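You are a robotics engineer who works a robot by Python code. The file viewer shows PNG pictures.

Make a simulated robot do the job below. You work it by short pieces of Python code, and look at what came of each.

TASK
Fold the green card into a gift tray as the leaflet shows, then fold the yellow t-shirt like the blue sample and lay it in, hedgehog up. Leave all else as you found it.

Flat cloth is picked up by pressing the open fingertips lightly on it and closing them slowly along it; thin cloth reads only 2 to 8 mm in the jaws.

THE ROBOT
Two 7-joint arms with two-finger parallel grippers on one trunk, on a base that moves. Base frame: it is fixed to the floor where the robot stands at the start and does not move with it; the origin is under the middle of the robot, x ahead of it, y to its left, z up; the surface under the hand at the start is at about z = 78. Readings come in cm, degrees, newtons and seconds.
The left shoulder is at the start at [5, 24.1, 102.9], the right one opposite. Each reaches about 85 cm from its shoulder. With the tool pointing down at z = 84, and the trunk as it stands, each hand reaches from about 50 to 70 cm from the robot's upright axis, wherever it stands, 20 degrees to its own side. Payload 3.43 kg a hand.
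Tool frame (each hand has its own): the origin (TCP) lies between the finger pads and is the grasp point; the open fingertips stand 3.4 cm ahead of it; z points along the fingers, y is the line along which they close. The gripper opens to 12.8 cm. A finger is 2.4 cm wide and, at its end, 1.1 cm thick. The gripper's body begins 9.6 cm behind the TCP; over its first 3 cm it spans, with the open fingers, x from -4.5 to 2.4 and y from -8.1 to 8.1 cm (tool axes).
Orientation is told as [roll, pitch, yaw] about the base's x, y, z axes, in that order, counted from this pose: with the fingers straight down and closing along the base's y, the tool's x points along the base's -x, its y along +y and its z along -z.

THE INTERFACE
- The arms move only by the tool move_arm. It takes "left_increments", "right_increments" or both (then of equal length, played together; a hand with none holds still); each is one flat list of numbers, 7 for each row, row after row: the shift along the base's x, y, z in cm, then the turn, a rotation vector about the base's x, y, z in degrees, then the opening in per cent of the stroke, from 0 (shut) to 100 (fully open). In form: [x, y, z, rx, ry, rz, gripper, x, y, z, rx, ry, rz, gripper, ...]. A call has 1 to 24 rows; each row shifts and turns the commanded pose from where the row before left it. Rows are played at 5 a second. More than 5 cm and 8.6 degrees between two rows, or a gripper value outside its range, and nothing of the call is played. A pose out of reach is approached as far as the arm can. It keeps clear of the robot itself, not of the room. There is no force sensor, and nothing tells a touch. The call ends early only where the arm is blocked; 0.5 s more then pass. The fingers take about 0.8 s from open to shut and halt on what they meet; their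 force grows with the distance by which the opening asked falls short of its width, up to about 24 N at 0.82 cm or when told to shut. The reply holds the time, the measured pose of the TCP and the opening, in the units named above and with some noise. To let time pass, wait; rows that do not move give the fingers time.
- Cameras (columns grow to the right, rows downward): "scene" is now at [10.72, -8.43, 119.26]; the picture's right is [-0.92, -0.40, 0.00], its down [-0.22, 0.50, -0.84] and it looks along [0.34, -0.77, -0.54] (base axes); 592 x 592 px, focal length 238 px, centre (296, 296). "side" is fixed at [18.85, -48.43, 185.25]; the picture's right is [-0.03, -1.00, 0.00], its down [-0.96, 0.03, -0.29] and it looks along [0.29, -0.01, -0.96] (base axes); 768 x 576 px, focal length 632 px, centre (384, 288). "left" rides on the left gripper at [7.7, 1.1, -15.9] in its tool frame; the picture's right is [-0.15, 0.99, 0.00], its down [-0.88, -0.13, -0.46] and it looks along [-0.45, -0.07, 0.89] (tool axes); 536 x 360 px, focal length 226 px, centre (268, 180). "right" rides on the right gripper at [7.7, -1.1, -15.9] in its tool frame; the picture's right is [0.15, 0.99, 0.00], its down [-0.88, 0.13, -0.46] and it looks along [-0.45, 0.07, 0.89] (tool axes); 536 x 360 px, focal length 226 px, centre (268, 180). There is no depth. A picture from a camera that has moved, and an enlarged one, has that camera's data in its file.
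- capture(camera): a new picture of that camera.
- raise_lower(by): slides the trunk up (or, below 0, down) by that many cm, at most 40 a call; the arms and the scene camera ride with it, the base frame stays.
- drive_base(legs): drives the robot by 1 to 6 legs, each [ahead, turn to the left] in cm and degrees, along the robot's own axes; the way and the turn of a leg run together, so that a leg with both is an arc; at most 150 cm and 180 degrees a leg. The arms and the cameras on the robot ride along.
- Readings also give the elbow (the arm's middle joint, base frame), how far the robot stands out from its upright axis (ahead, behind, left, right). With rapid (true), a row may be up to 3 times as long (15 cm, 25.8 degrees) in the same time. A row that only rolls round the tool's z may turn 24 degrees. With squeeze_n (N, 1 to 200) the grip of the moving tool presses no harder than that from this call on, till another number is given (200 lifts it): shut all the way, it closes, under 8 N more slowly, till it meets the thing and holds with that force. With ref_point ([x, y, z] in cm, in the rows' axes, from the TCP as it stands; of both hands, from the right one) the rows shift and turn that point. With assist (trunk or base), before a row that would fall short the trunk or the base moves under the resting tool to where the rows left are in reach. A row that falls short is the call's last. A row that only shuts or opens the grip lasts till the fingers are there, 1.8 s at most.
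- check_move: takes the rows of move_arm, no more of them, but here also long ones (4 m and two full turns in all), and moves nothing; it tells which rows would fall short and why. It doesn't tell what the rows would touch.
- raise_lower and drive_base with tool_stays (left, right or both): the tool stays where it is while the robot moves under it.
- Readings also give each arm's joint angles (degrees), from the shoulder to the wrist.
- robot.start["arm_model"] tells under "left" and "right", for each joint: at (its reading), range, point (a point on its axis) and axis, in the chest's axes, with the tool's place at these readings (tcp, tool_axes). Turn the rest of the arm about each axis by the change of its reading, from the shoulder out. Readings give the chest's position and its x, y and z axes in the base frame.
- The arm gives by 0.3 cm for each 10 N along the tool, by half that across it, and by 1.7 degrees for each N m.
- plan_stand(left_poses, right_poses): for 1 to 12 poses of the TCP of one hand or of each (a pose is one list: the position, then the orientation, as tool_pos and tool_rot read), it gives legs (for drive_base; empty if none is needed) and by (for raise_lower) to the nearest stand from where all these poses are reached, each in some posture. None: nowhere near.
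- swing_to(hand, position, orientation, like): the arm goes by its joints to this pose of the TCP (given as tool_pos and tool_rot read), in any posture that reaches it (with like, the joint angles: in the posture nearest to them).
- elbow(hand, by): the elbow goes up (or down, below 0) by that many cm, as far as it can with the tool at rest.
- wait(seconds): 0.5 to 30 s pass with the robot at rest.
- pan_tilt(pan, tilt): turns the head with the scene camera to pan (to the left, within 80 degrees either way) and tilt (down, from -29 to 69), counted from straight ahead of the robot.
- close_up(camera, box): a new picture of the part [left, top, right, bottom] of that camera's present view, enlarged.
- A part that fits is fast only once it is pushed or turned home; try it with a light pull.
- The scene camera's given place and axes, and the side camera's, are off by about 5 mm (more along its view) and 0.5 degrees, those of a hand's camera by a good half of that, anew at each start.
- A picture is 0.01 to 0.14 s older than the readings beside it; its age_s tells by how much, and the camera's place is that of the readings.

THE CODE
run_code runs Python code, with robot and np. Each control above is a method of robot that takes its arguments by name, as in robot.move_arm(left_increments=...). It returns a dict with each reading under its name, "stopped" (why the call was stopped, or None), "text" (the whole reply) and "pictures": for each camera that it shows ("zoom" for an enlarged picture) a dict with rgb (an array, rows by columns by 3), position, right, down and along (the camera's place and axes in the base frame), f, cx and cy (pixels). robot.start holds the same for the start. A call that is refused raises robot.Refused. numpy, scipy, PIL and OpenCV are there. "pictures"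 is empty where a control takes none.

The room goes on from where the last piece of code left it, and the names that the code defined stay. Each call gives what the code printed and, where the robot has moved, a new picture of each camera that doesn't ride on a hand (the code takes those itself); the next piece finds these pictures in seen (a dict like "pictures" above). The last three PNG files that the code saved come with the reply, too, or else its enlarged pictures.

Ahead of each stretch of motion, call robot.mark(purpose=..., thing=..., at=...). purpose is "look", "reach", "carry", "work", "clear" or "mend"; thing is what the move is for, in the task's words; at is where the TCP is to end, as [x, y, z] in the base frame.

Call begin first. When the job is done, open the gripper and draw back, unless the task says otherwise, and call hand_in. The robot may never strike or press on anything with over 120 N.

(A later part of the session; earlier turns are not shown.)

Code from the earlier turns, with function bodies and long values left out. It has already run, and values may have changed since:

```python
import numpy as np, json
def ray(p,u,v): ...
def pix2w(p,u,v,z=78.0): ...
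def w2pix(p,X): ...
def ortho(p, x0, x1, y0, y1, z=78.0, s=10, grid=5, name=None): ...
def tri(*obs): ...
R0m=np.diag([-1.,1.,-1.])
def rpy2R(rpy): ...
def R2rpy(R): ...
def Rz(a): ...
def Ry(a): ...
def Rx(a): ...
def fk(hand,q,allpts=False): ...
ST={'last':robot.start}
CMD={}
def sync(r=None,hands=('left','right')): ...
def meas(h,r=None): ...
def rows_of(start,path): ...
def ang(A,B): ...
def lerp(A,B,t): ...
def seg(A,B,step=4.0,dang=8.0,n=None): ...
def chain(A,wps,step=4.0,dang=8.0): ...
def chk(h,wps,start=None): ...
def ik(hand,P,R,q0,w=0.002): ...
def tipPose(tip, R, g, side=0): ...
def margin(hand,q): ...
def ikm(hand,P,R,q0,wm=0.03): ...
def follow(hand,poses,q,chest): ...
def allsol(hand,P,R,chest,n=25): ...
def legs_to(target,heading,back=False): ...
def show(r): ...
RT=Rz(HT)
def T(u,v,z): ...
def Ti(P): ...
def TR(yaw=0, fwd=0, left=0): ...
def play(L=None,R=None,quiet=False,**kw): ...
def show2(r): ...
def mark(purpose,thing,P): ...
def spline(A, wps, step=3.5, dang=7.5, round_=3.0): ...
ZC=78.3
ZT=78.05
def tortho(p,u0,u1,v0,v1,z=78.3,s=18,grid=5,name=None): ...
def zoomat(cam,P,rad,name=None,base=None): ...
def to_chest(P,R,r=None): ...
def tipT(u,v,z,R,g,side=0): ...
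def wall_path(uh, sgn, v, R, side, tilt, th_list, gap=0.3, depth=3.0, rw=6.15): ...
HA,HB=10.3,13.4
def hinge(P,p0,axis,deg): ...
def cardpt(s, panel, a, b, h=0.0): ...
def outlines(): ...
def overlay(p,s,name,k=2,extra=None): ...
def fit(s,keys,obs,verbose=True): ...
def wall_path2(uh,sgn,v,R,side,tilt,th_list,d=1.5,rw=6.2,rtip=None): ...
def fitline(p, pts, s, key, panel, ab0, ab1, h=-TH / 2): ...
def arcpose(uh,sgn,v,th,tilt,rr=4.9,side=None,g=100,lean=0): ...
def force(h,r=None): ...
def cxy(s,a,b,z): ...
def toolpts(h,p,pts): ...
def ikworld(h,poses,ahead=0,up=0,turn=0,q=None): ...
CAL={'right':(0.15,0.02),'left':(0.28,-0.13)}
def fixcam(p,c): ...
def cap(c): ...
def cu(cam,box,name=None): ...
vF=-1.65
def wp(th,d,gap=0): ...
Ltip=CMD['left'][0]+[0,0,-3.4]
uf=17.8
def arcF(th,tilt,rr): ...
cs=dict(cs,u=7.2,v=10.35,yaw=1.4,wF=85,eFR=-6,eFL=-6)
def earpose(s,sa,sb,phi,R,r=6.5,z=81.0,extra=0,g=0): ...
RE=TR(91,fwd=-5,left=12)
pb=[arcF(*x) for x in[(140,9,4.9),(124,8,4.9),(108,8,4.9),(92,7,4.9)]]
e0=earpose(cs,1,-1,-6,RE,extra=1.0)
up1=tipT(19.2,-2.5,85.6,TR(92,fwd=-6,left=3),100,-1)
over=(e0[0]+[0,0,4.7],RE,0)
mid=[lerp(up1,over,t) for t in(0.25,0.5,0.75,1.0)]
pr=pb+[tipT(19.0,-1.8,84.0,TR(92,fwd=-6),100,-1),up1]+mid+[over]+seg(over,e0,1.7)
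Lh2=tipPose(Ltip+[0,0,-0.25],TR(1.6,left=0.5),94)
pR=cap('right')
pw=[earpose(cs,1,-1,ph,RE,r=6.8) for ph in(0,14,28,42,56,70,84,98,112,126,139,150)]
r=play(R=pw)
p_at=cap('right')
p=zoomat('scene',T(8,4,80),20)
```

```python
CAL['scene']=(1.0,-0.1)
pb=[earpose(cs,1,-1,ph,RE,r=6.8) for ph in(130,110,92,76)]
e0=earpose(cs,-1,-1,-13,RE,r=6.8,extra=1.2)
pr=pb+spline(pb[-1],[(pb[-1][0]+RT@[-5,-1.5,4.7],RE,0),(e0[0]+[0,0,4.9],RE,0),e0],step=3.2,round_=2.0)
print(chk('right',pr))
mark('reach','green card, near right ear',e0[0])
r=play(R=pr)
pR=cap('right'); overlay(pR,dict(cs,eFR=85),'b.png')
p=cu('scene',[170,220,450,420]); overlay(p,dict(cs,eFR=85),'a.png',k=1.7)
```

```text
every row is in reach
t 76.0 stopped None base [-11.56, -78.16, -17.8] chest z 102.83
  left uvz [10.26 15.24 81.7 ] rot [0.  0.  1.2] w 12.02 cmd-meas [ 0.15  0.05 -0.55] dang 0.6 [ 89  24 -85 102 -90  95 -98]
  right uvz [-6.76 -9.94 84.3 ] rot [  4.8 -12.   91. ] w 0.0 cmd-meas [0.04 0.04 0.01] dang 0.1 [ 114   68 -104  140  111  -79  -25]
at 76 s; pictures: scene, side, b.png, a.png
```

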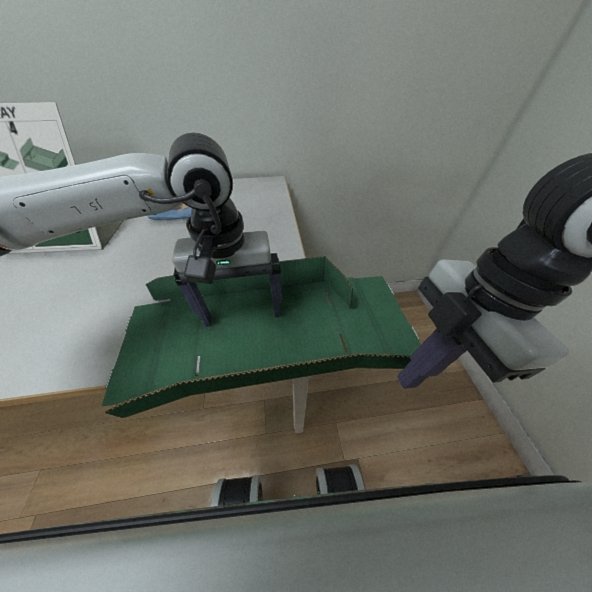

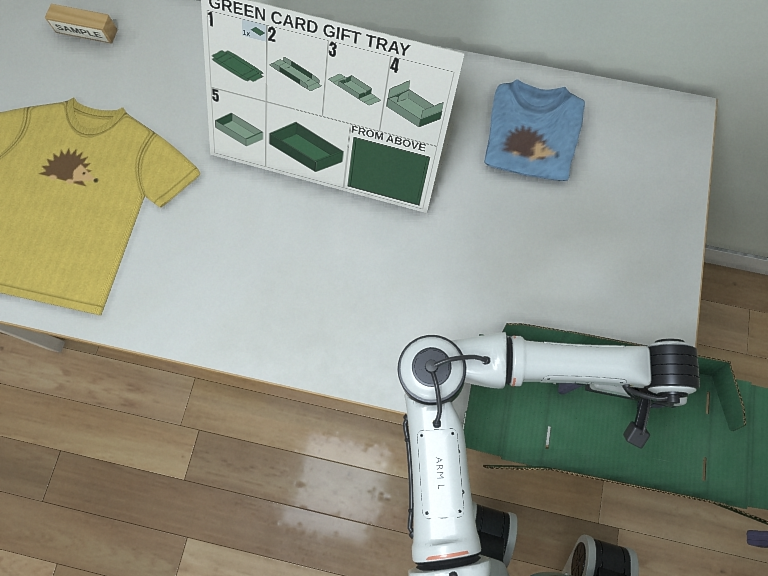

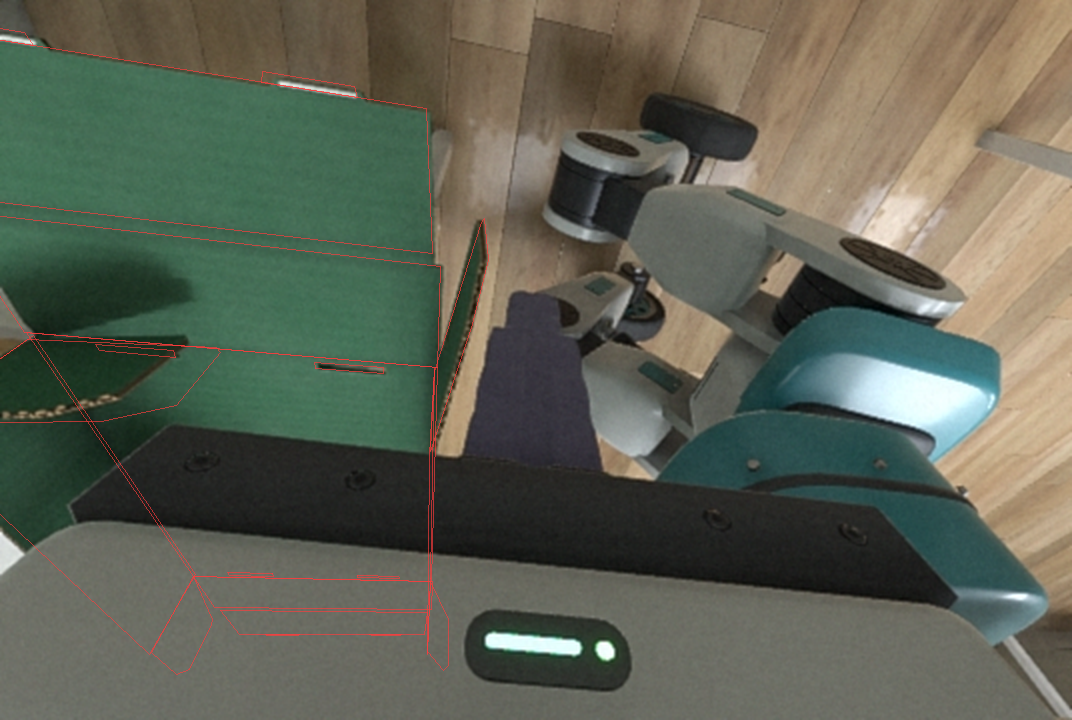

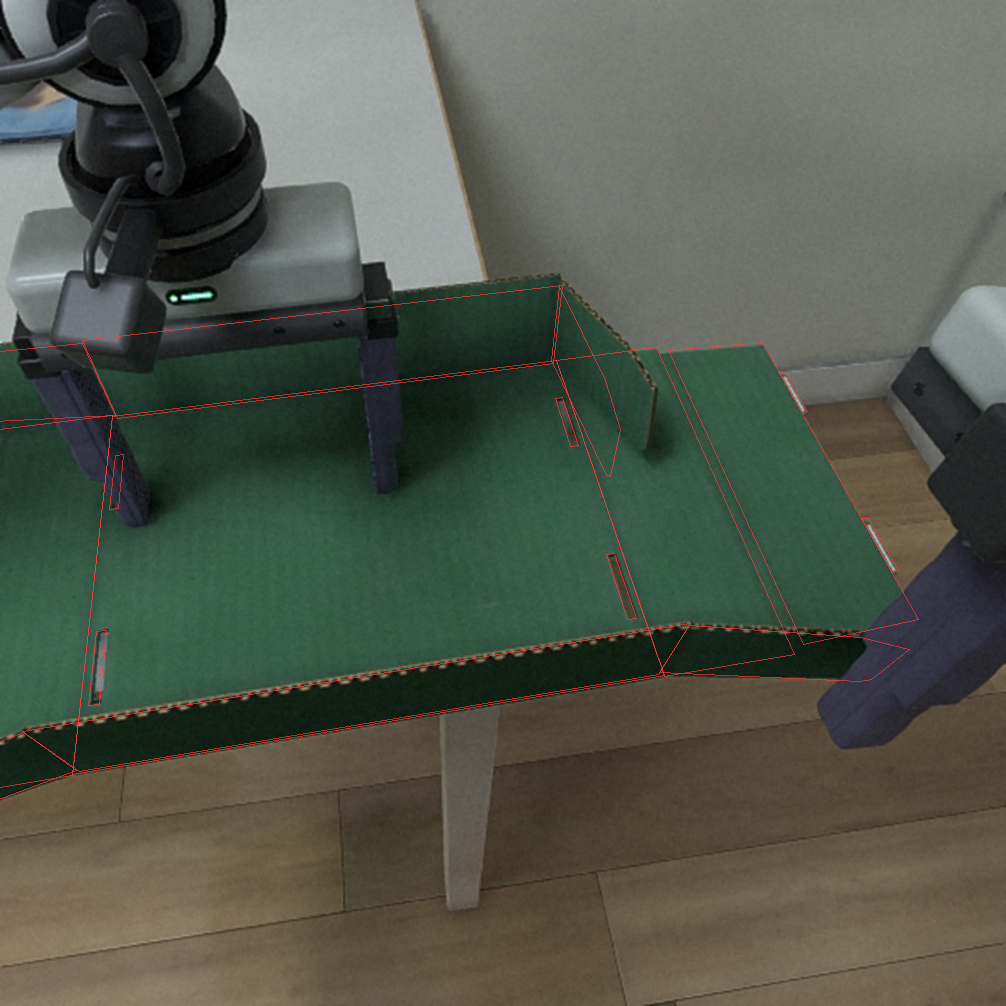

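```python
cs=fit(dict(cs,eFR=70,wF=83),['wF','eFR'],[(p,557/1.7,276/1.7,('wall',16.55,-13.17)),(p,655/1.7,387/1.7,('ear',14.75,-22.87)),(pR,186/2,339/2,('ear',10.7,-22.7))])
RE2=TR(91,fwd=0,left=12)
pw=[earpose(cs,-1,-1,ph,lerp((0,RE,0),(0,RE2,0),min(1,(ph+13)/60))[1],r=6.8) for ph in(-8,6,20,34,48,62,76,90,104,118,131,143,154)]
print(chk('right',pw))
mark('work','green card, near right ear',pw[-1][0])
r=play(R=pw+[pw[-1]]*5); print(force('right'))
p=cu('scene',[170,220,450,420]); overlay(p,dict(cs,eNR=150),'a.png',k=1.7)
```

```text
{'wF': 79.05, 'eFR': 74.29} res cm [0.08 0.26 0.23]
every row is in reach
t 79.7 stopped None base [-11.56, -78.16, -17.8] chest z 102.87
  left uvz [10.31 15.25 81.7 ] rot [-0.  -0.1  1.5] w 12.02 cmd-meas [ 0.09  0.05 -0.55] dang 0.5 [ 89  24 -85 102 -90  95 -97]
  right uvz [ 1.33  1.62 84.33] rot [ -0.3 -12.   91.1] w 0.0 cmd-meas [-0.02  0.09 -0.  ] dang 0.1 [ 110   39 -102  125  106  -70  -12]
[ 1.34 -5.95 -0.47]
at 80 s; pictures: scene, side, a.png
```

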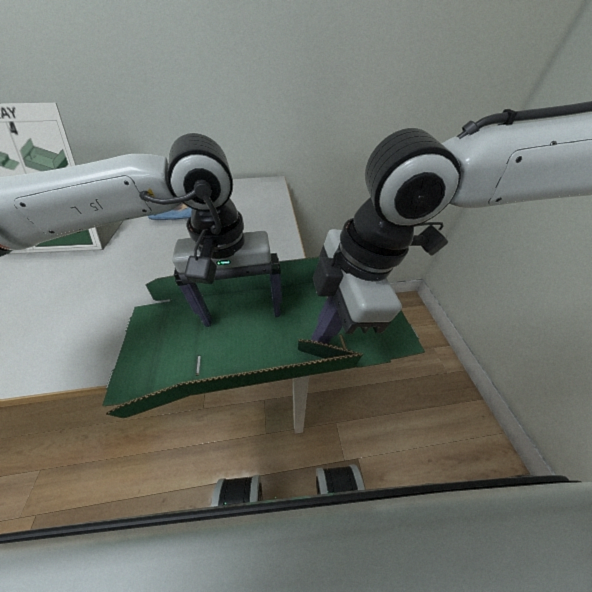

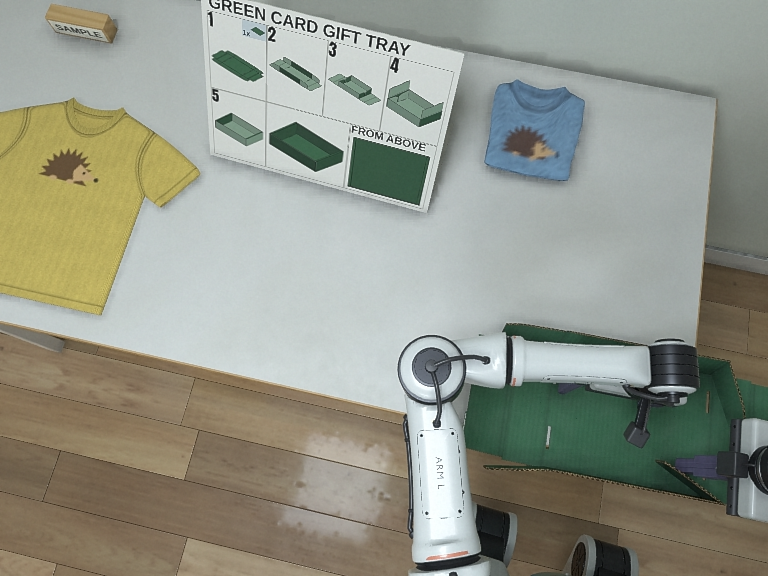

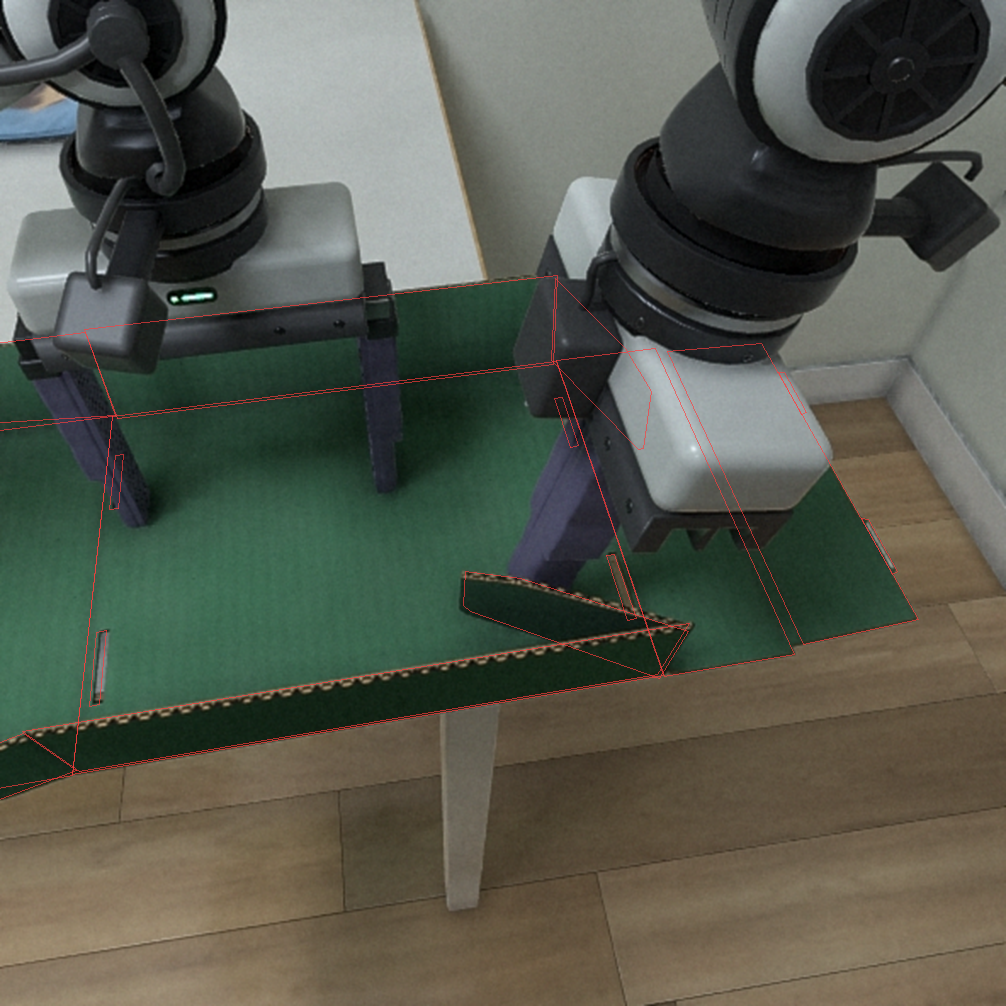

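```python
cs.update(yaw=1.5,eNR=78,wF=80)
pb=[earpose(cs,-1,-1,ph,RE2,r=6.8) for ph in(135,115,97,82)]
RH=TR(91.5,left=22); gH=78
def Rhold(dz): return tipPose(cxy(cs,0,0.0,ZC+0.45+dz),RH,gH)
upR=(pb[-1][0]+RT@[0.8,0,4.9],RE2,0)
prR=pb+spline(pb[-1],[upR,(Rhold(7.2)[0]+RT@[0,-4.5,0],RH,gH),Rhold(4.5),Rhold(0.6)],step=2.6,round_=2)+[Rhold(0),Rhold(-0.5)]
LE=TR(1.5,left=-22)
eL=earpose(cs,1,1,-6,LE,r=6.8,extra=1.6)
a0=CMD['left']; upL=(a0[0]+[0,0,7.5],a0[1],80)
plL=spline(a0,[upL,(eL[0]+[0,0,5.2],LE,0),eL],step=2.6,round_=2.5)
print(len(prR),len(plL))
pwF=[earpose(cs,1,1,ph,LE,r=6.8) for ph in(-2,12,26,40,54,68,82,96,110,124,138,152)]
LN=TR(-25,fwd=-8,left=-22)
eN=earpose(cs,-1,1,-13,LN,r=6.8,extra=1.2)
pwN=[earpose(cs,-1,1,ph,LN,r=6.8) for ph in(-8,20,48,76,104,131,154)]
print(chk('right',prR[::2]+[prR[-1]]))
print(chk('left',plL[::3]+[plL[-1]]+pwF[::3]+[pwF[-1],(eN[0]+[0,0,5],LN,0),eN]+pwN))
ikworld('left',[eL,pwF[-1],eN]+pwN[::2])
```

```text
16 12
every row is in reach
left hand would fall short: row 12 (row 12: joint 4 at its end (1 is at the shoulder); short by 2.1 cm and 0.0 degrees; another posture of the arm reaches the last pose; with assist the robot looks for a place from which the rows are in reach)
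   left [20.98 31.6  84.15] [  83   51  -73   86  -78   87 -140] err 0.00 margin 28
   left [12.85 19.73 84.15] [  82   45  -75  107  -83   81 -114] err 0.00 margin 34
   left [-7.76 30.35 84.12] [  48   79  -38  144  -68   86 -140] err 0.43 margin 0
   left [-6.04 30.92 84.12] [  48   79  -38  142  -69   86 -142] err 0.01 margin 2
   left [ 0.61 30.35 84.12] [  61   69  -52  128  -73   90 -145] err 0.00 margin 16
   left [ 3.73 24.41 84.12] [  69   55  -60  122  -77   90 -138] err 0.00 margin 22
   left [ 1.42 19.25 84.12] [  71   47  -62  125  -81   89 -127] err 0.00 margin 19
at 80 s; pictures: scene, side
```

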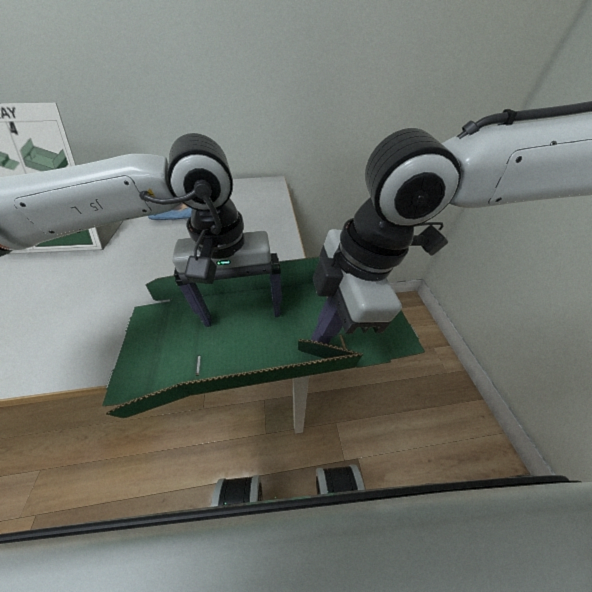

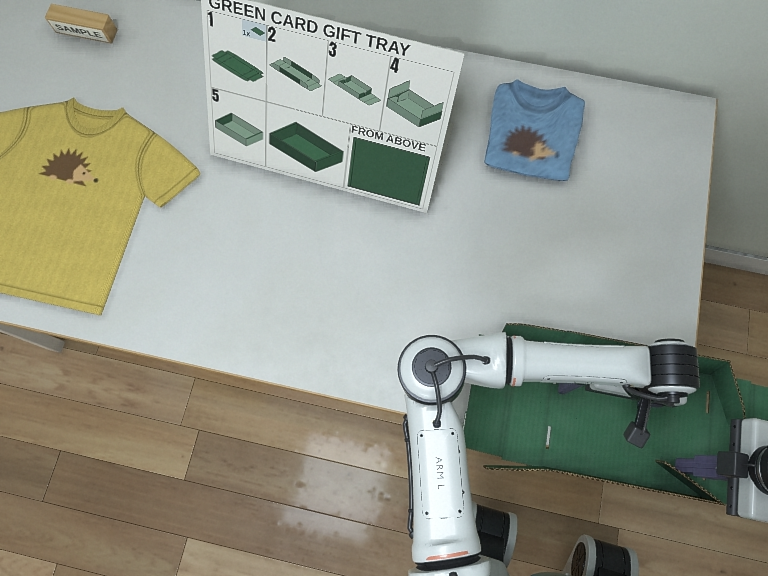

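```python
upL=(a0[0]+RT@[0,1.0,8.4],a0[1],40)
plL=spline(a0,[upL,(eL[0]+[0,0,5.8],LE,0),eL],step=2.6,round_=2.5)
plL=[(p_[0],p_[1],g_) for p_,g_ in zip(plL,[94,80,55,30,5]+[0]*20)]
mark('reach','green card, far left ear',eL[0])
r=play(L=[a0]*2+plL,R=prR); print(force('right'))
p=cu('scene',[90,220,450,430]); overlay(p,cs,'a.png',k=1.7)
pR=cap('right'); overlay(pR,cs,'b.png')
pLf=cap('left'); overlay(pLf,cs,'c.png')
```

```text
t 83.2 stopped None base [-11.57, -78.17, -17.8] chest z 102.78
  left uvz [20.95 31.73 84.44] rot [-22.1   0.7   1.4] w 0.0 cmd-meas [ 0.02 -0.12 -0.29] dang 0.2 [  82   51  -71   86  -79   88 -140]
  right uvz [ 7.3   9.04 81.88] rot [ -0.2 -22.2  91.6] w 10.01 cmd-meas [-0.1   0.04 -0.48] dang 0.5 [ 103   29 -103  110  106  -59  -19]
[ 6.57  3.06 17.7 ]
at 83 s; pictures: scene, side, a.png, b.png, c.png
```

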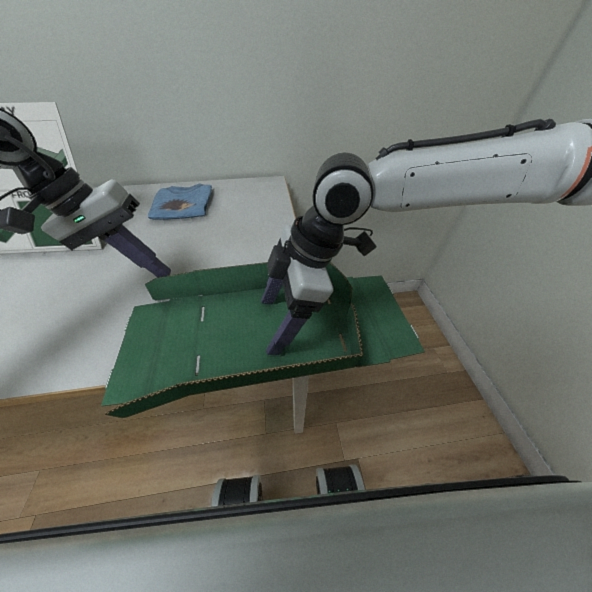

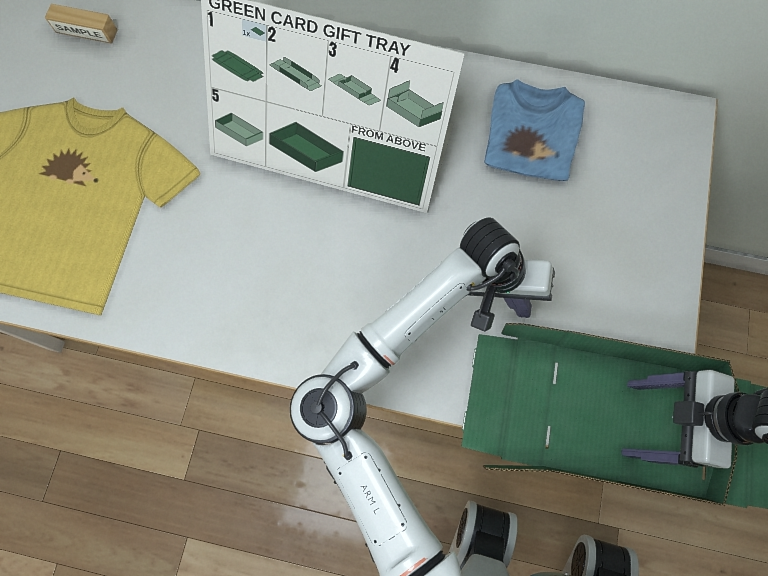

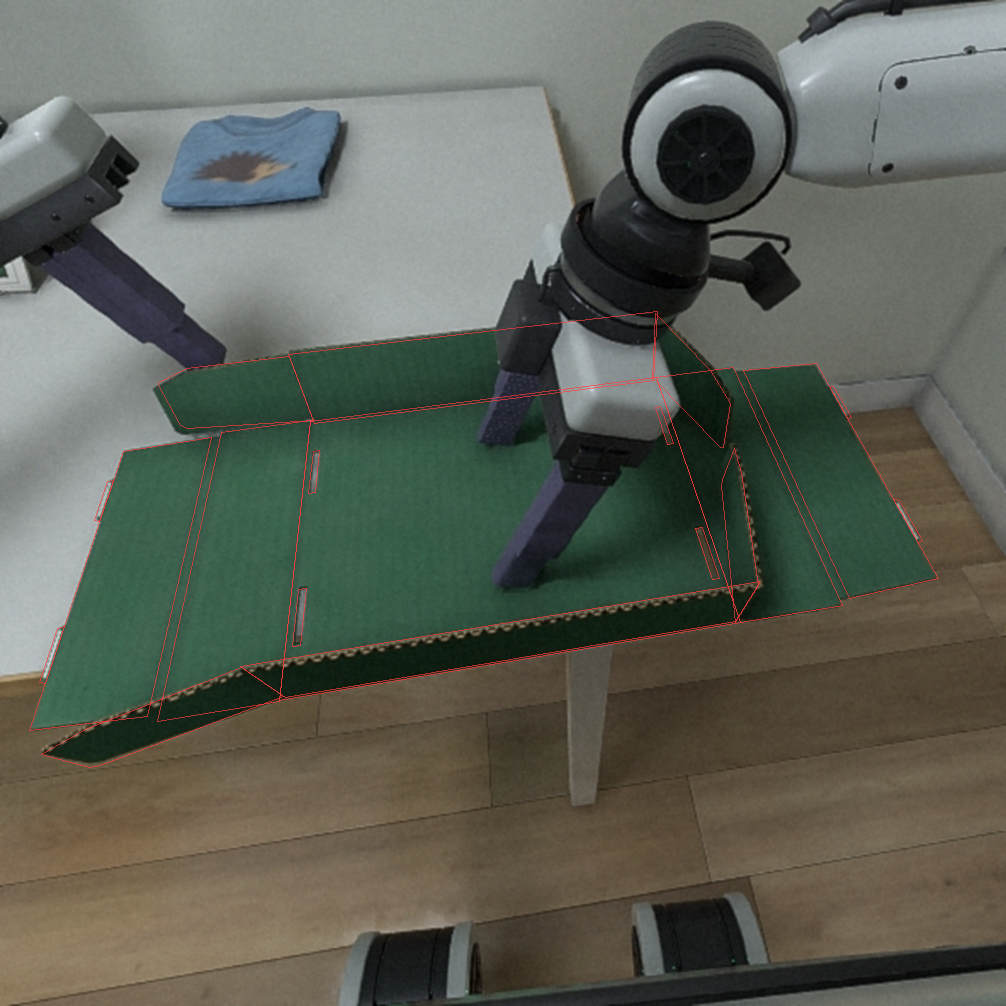

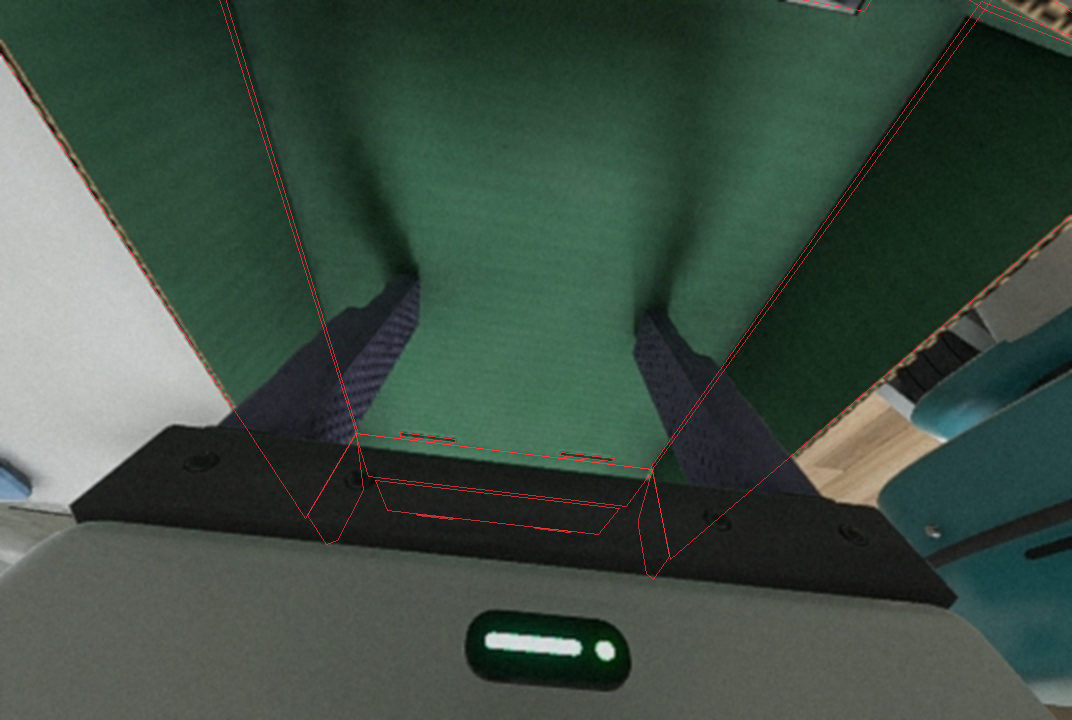

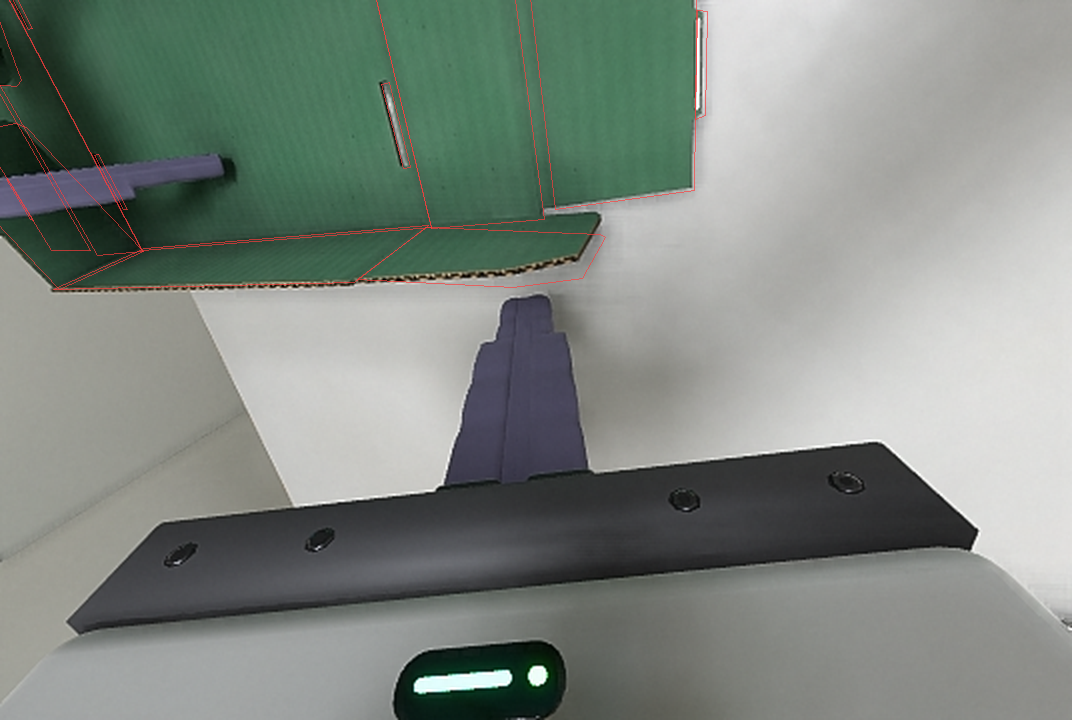

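```python
LN=TR(-25,fwd=-17,left=-20); LN2=TR(-10,fwd=-3,left=-22)
eN=earpose(cs,-1,1,-13,LN,r=6.3,extra=1.7)
pb=[earpose(cs,1,1,ph,LE,r=6.8) for ph in(130,110,92,76)]
pl2=pb+spline(pb[-1],[(pb[-1][0]+RT@[-5,1.5,4.9],LE,0),(eN[0]+[0,0,5.2],LN,0),eN],step=3.2,round_=2.0)
pwN=[earpose(cs,-1,1,ph,lerp((0,LN,0),(0,LN2,0),np.clip((ph+8)/80,0,1))[1],r=6.8) for ph in(-8,6,20,34,48,62,76,90,104,118,131,143,154)]
print(chk('left',pwF[::3]+[pwF[-1]]+pl2[3::2]+[pl2[-1]]+pwN[::2]))
mark('work','green card, far left ear',pwF[-1][0])
r=play(L=pwF+[pwF[-1]]*8)
p=cu('scene',[90,220,450,430]); overlay(p,dict(cs,eFL=150),'a.png',k=1.7)
```

```text
every row is in reach
t 88.1 stopped None base [-11.56, -78.16, -17.8] chest z 102.81
  left uvz [12.91 19.78 84.45] rot [-22.1   0.6   1.5] w 0.0 cmd-meas [-0.05 -0.05 -0.3 ] dang 0.2 [  82   45  -73  107  -83   82 -114]
  right uvz [ 7.3   9.05 81.88] rot [ -0.2 -22.2  91.6] w 10.01 cmd-meas [-0.1   0.03 -0.48] dang 0.5 [ 103   29 -103  109  106  -59  -19]
at 88 s; pictures: scene, side, a.png
```

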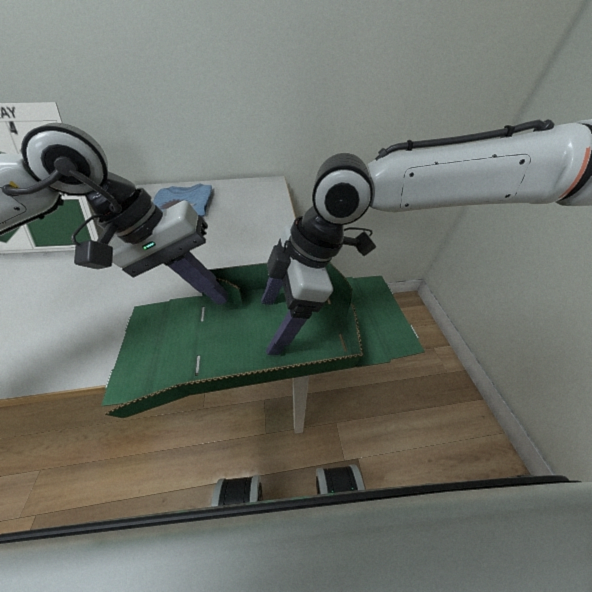

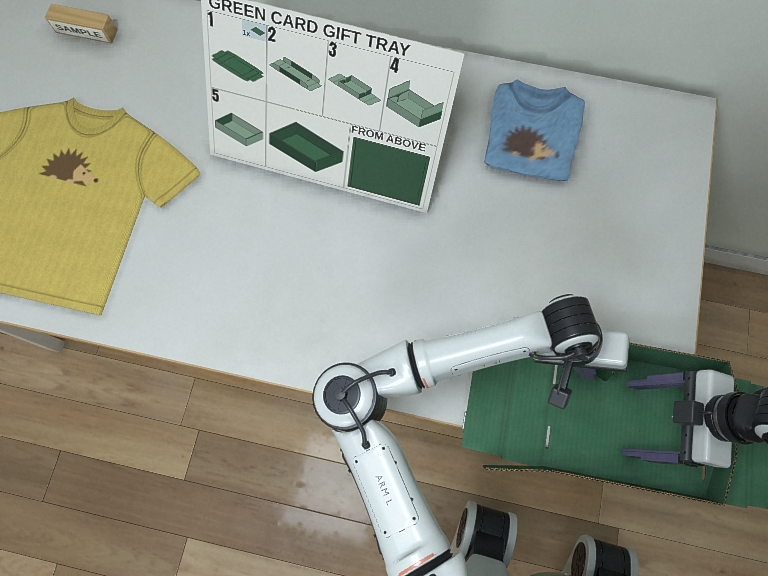

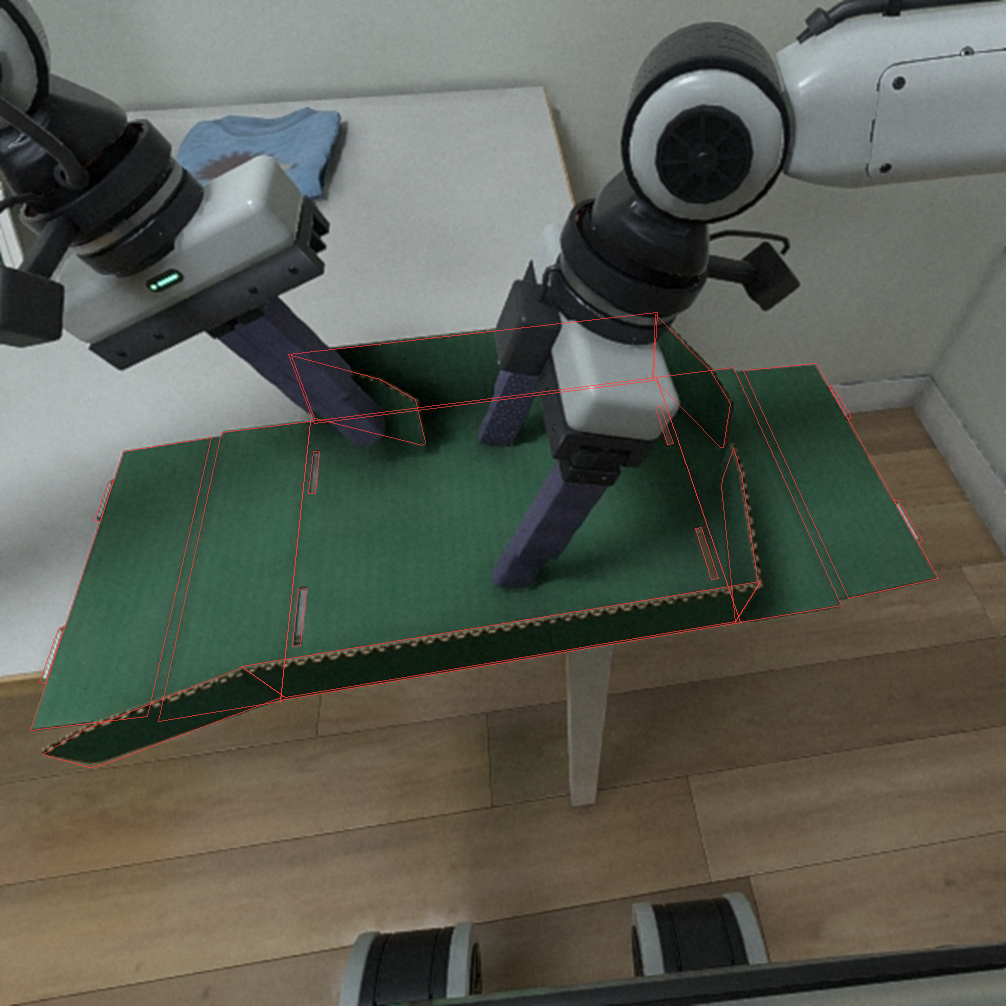

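```python
c=CMD['left']; CMD['left']=(c[0]+RT@[0.02,0.08,0.3],c[1],c[2])
mark('reach','green card, near left ear',eN[0])
r=play(L=pl2)
mark('work','green card, near left ear',pwN[-1][0])
if not r['stopped']: r=play(L=pwN+[pwN[-1]]*8)
cs.update(eFL=78)
p=cu('scene',[90,220,450,430]); overlay(p,dict(cs,eNL=150),'a.png',k=1.7)
```

```text
t 90.9 stopped None base [-11.56, -78.16, -17.8] chest z 103.05
  left uvz [-7.52 29.58 84.06] rot [-25.6   6.2 -29.4] w 0.0 cmd-meas [-0.02  0.03 -0.  ] dang 0.3 [  75   74  -68  138  -64   86 -140]
  right uvz [ 7.3   9.05 81.88] rot [ -0.2 -22.2  91.6] w 10.01 cmd-meas [-0.1   0.02 -0.48] dang 0.5 [ 103   29 -103  109  105  -59  -19]
t 95.2 stopped None base [-11.56, -78.16, -17.8] chest z 102.82
  left uvz [ 1.22 19.3  84.17] rot [-22.3  -1.1 -10.3] w 0.0 cmd-meas [-0.06 -0.02 -0.02] dang 0.2 [  80   51  -72  130  -82   80 -109]
  right uvz [ 7.29  9.04 81.88] rot [ -0.2 -22.3  91.6] w 10.01 cmd-meas [-0.09  0.03 -0.48] dang 0.5 [ 103   29 -103  110  105  -59  -19]
at 95 s; pictures: scene, side, a.png
```

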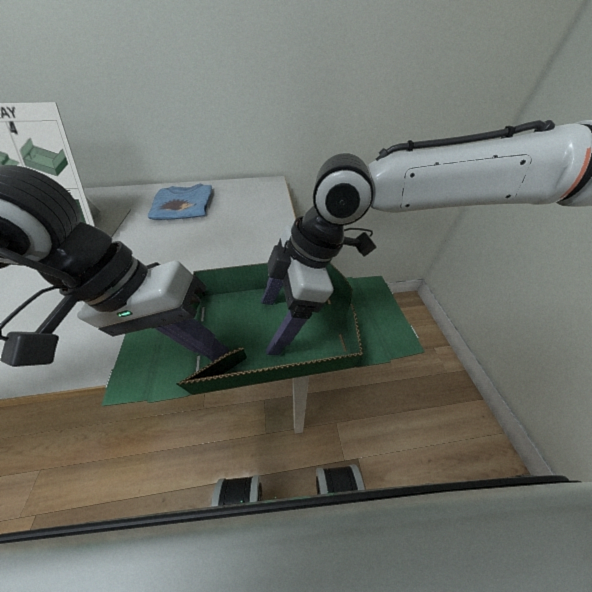

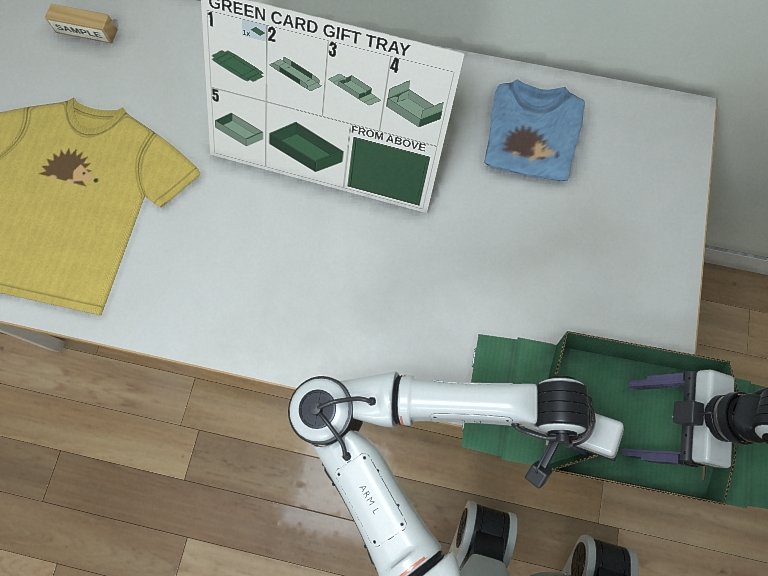

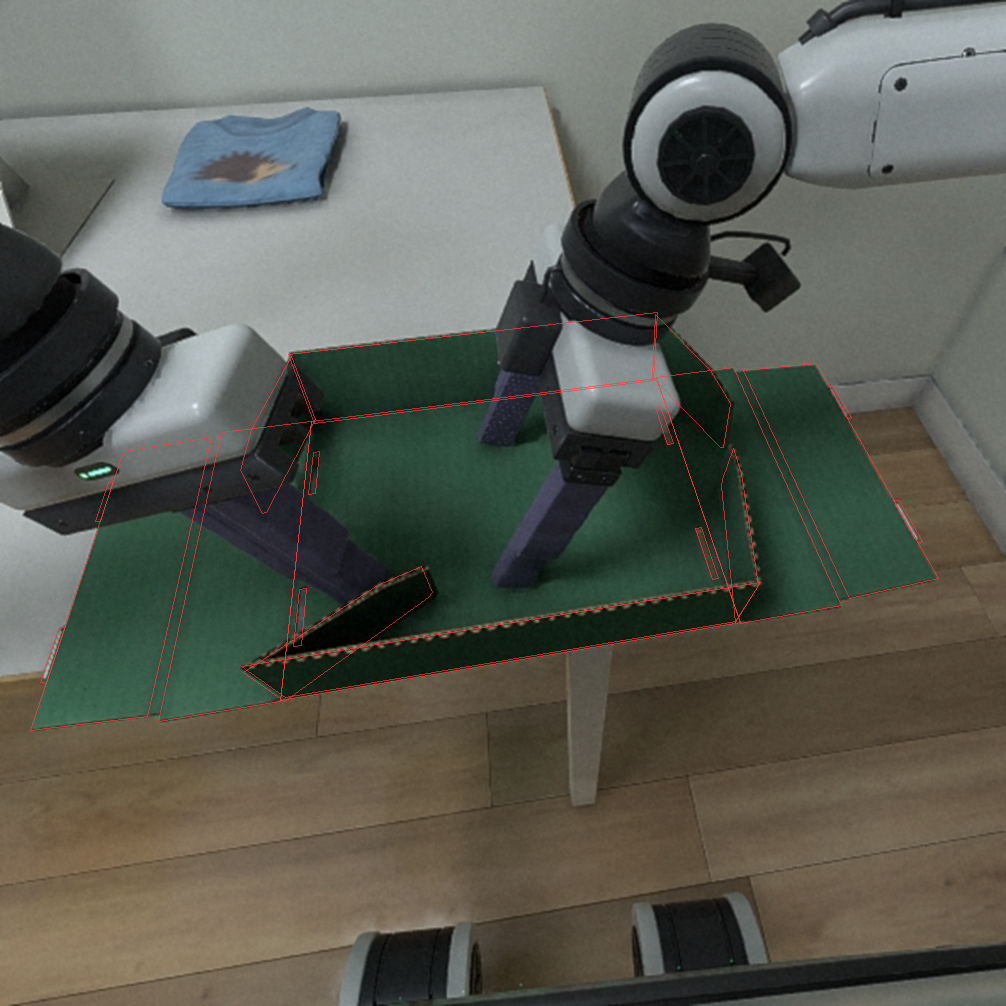

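```python
cs.update(eNL=78)
def chainpt(th,be,t,off=0.15):
    # point on the outer face of the inner wall; th: outer wall from flat, be: total bend at the top. (s inward, z up)
    def d(x): x=np.radians(x); return np.array([-np.cos(x),np.sin(x)])
    P=6.45*d(th)+0.65*d(th+be/2)+t*d(th+be); x=np.radians(th+be)
    return P+off*np.array([-np.sin(x),-np.cos(x)])
def endpose(s,sb,a,Q,lam,g,fwd=0):
    # Q: (s,z) of the inner finger's pad edge; g opening in cm
    R=TR(s.get('yaw',0))
    R=RT@Rz(s.get('yaw',0))@Rx(-sb*lam)@Ry(-fwd)@R0m
    return tipPose(cxy(s,a,sb*(HB-Q[0]),78.18+Q[1]),R,g/12.8*100,-sb)
def lead(s,sb,a,P,lam,g,d=0.0):
    l=np.radians(lam); f=np.array([np.sin(l),-np.cos(l)]); n=np.array([np.cos(l),np.sin(l)])
    return endpose(s,sb,a,P+d*f-1.1*n,lam,g)
aS=-8.45
st0=lead(cs,1,aS,chainpt(0,0,6.1)+[-0.25,0],42,0,2.4)
pb=[earpose(cs,-1,1,ph,LN2,r=6.8) for ph in(135,115,97,80)]
w1=lead(cs,1,aS,np.array([-14.0,2.6]),40,0); w2=lead(cs,1,aS,np.array([-14.6,-0.2]),42,0)
pl=pb+spline(pb[-1],[(pb[-1][0]+RT@[0,4,0.3],TR(-5,left=-28),0),w1,w2,st0],step=2.6,round_=1.5)
ph1=[lead(cs,1,aS,chainpt(th,be,6.1),42,0,d) for th,be,d in[(2,2,2.4),(6,6,2.4),(12,10,2.3),(19,13,2.2),(26,15,2.1),(33,15,2.0)]]
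ph2=[lead(cs,1,a,chainpt(th,be,4.2),lam,0) for th,be,a,lam in[(41,15,-8.3,42),(50,15,-7.2,41),(59,15,-5.7,40),(68,16,-4.2,39),(76,17,-2.8,38),(83,18,-1.7,37),(89,20,-1.0,36)]]
print(chk('left',pl[::2]+[pl[-1]]+ph1[1::2]+ph2[::2]))
mark('reach','green card, left end wall',st0[0])
r=play(L=pl,R=[Rhold(-0.5)]*8+[Rhold(-0.85)]); print(force('right'))
p=cu('scene',[60,220,420,440]); overlay(p,cs,'a.png',k=1.7)
pLf=cap('left'); overlay(pLf,cs,'c.png',extra=[T(0,35,ZT),T(0,40,ZT),T(0,45,ZT)])
```

```text
every row is in reach
t 98.2 stopped None base [-11.57, -78.16, -17.8] chest z 102.94
  left uvz [-1.91 38.43 78.03] rot [-42.1   0.    1.5] w 0.0 cmd-meas [-0.08  0.03  0.01] dang 0.1 [  65  102  -84  126  -53   57 -170]
  right uvz [ 7.29  9.04 81.87] rot [ -0.2 -22.4  91.5] w 10.01 cmd-meas [-0.09  0.03 -0.82] dang 0.6 [ 102   29 -103  110  105  -59  -19]
[ 5.7   7.53 30.8 ]
at 98 s; pictures: scene, side, a.png, c.png
```

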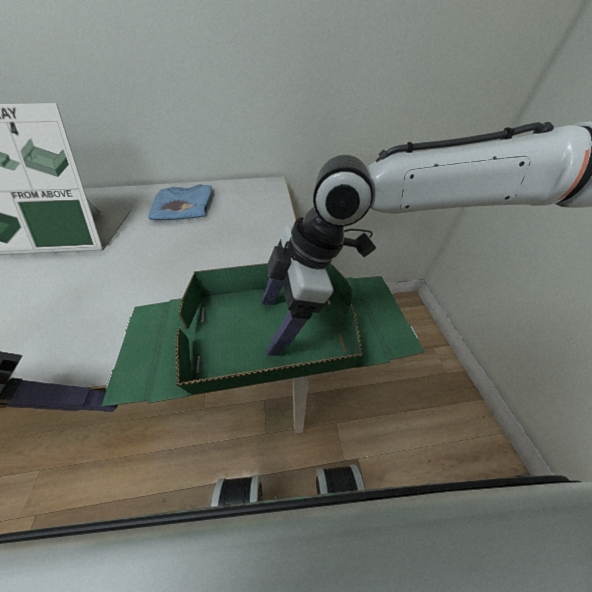

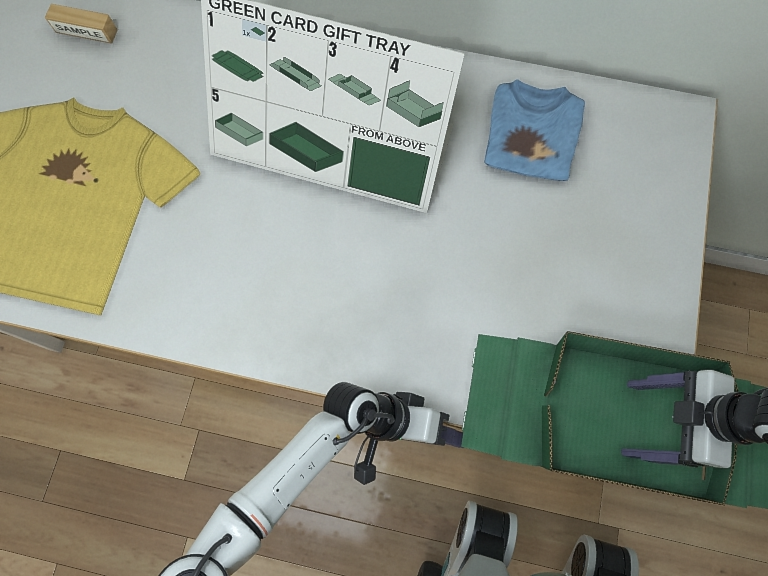

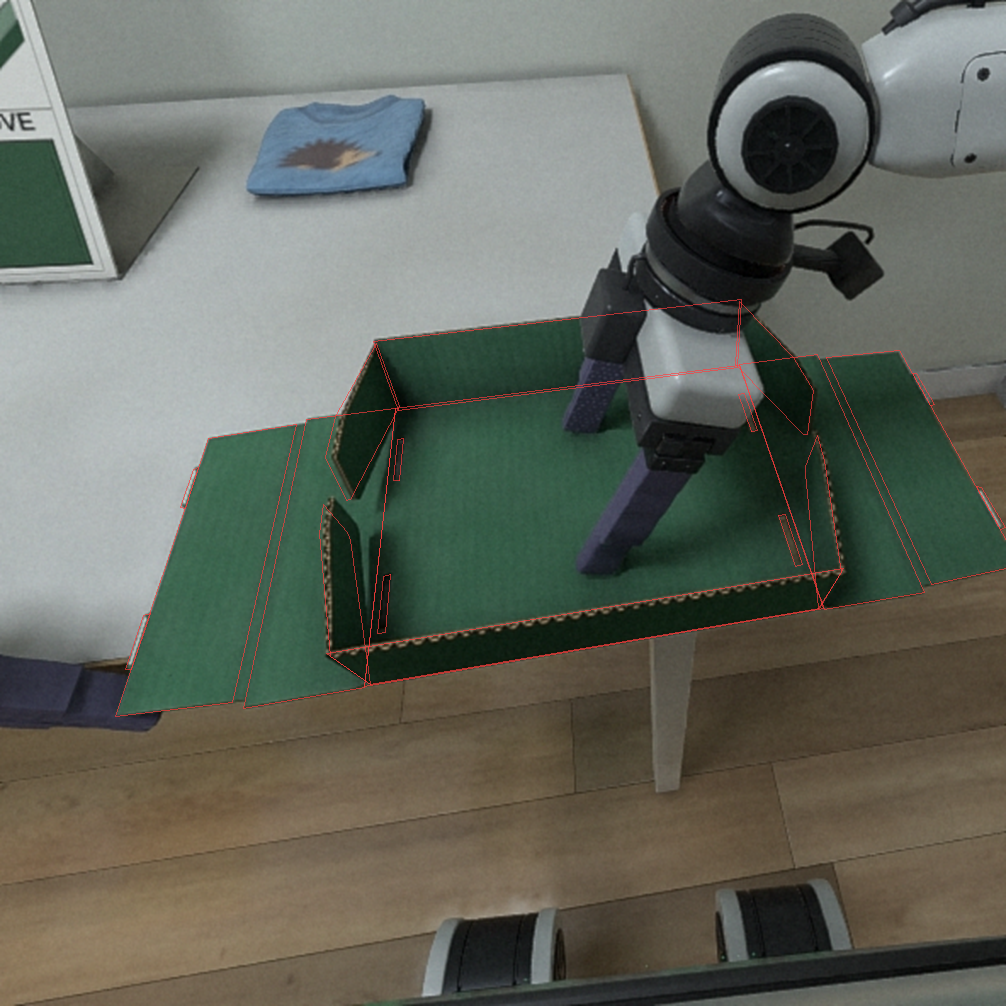

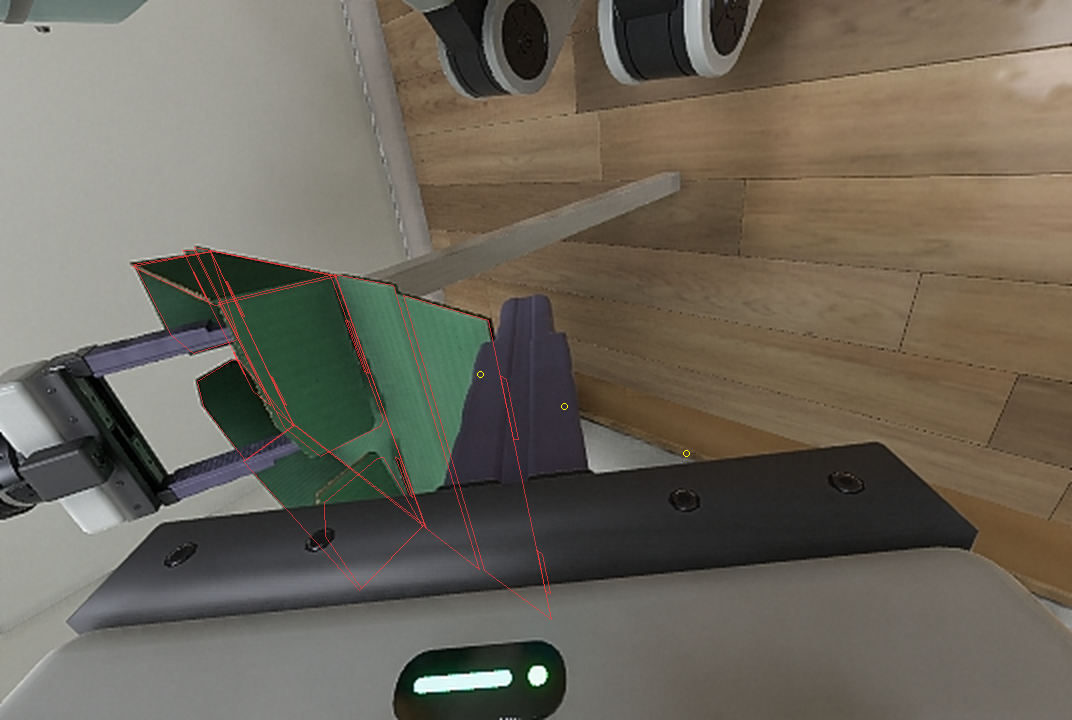

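```python
cs.update(eNL=82,eFL=80)
fin=[endpose(cs,1,-1,chainpt(90,be,t),lam,g) for be,t,lam,g in[(50,3.3,30,2),(90,3.3,0,4.5),(135,3.8,0,3.6),(178,4.3,0,1.0)]]
print(chk('left',ph1+ph2+fin))
mark('work','green card, left end wall',ph2[-1][0])
r=play(L=ph1); print(force('left'))
p=cu('scene',[30,220,330,440]); overlay(p,dict(cs,oL=33,iL=15),'a.png',k=1.7)
pLf=cap('left'); overlay(pLf,dict(cs,oL=33,iL=15),'c.png')
```

```text
every row is in reach
t 99.8 stopped None base [-11.57, -78.16, -17.8] chest z 102.94
  left uvz [-1.89 35.37 86.84] rot [-41.9   0.    1.5] w 0.0 cmd-meas [-0.02 -0.    0.01] dang 0.1 [  71  102  -70  132  -50   66 -153]
  right uvz [ 7.29  9.04 81.87] rot [ -0.2 -22.4  91.5] w 10.01 cmd-meas [-0.09  0.03 -0.82] dang 0.6 [ 102   29 -103  110  105  -59  -19]
[ 1.39  0.37 -0.63]
at 100 s; pictures: scene, side, a.png, c.png
```

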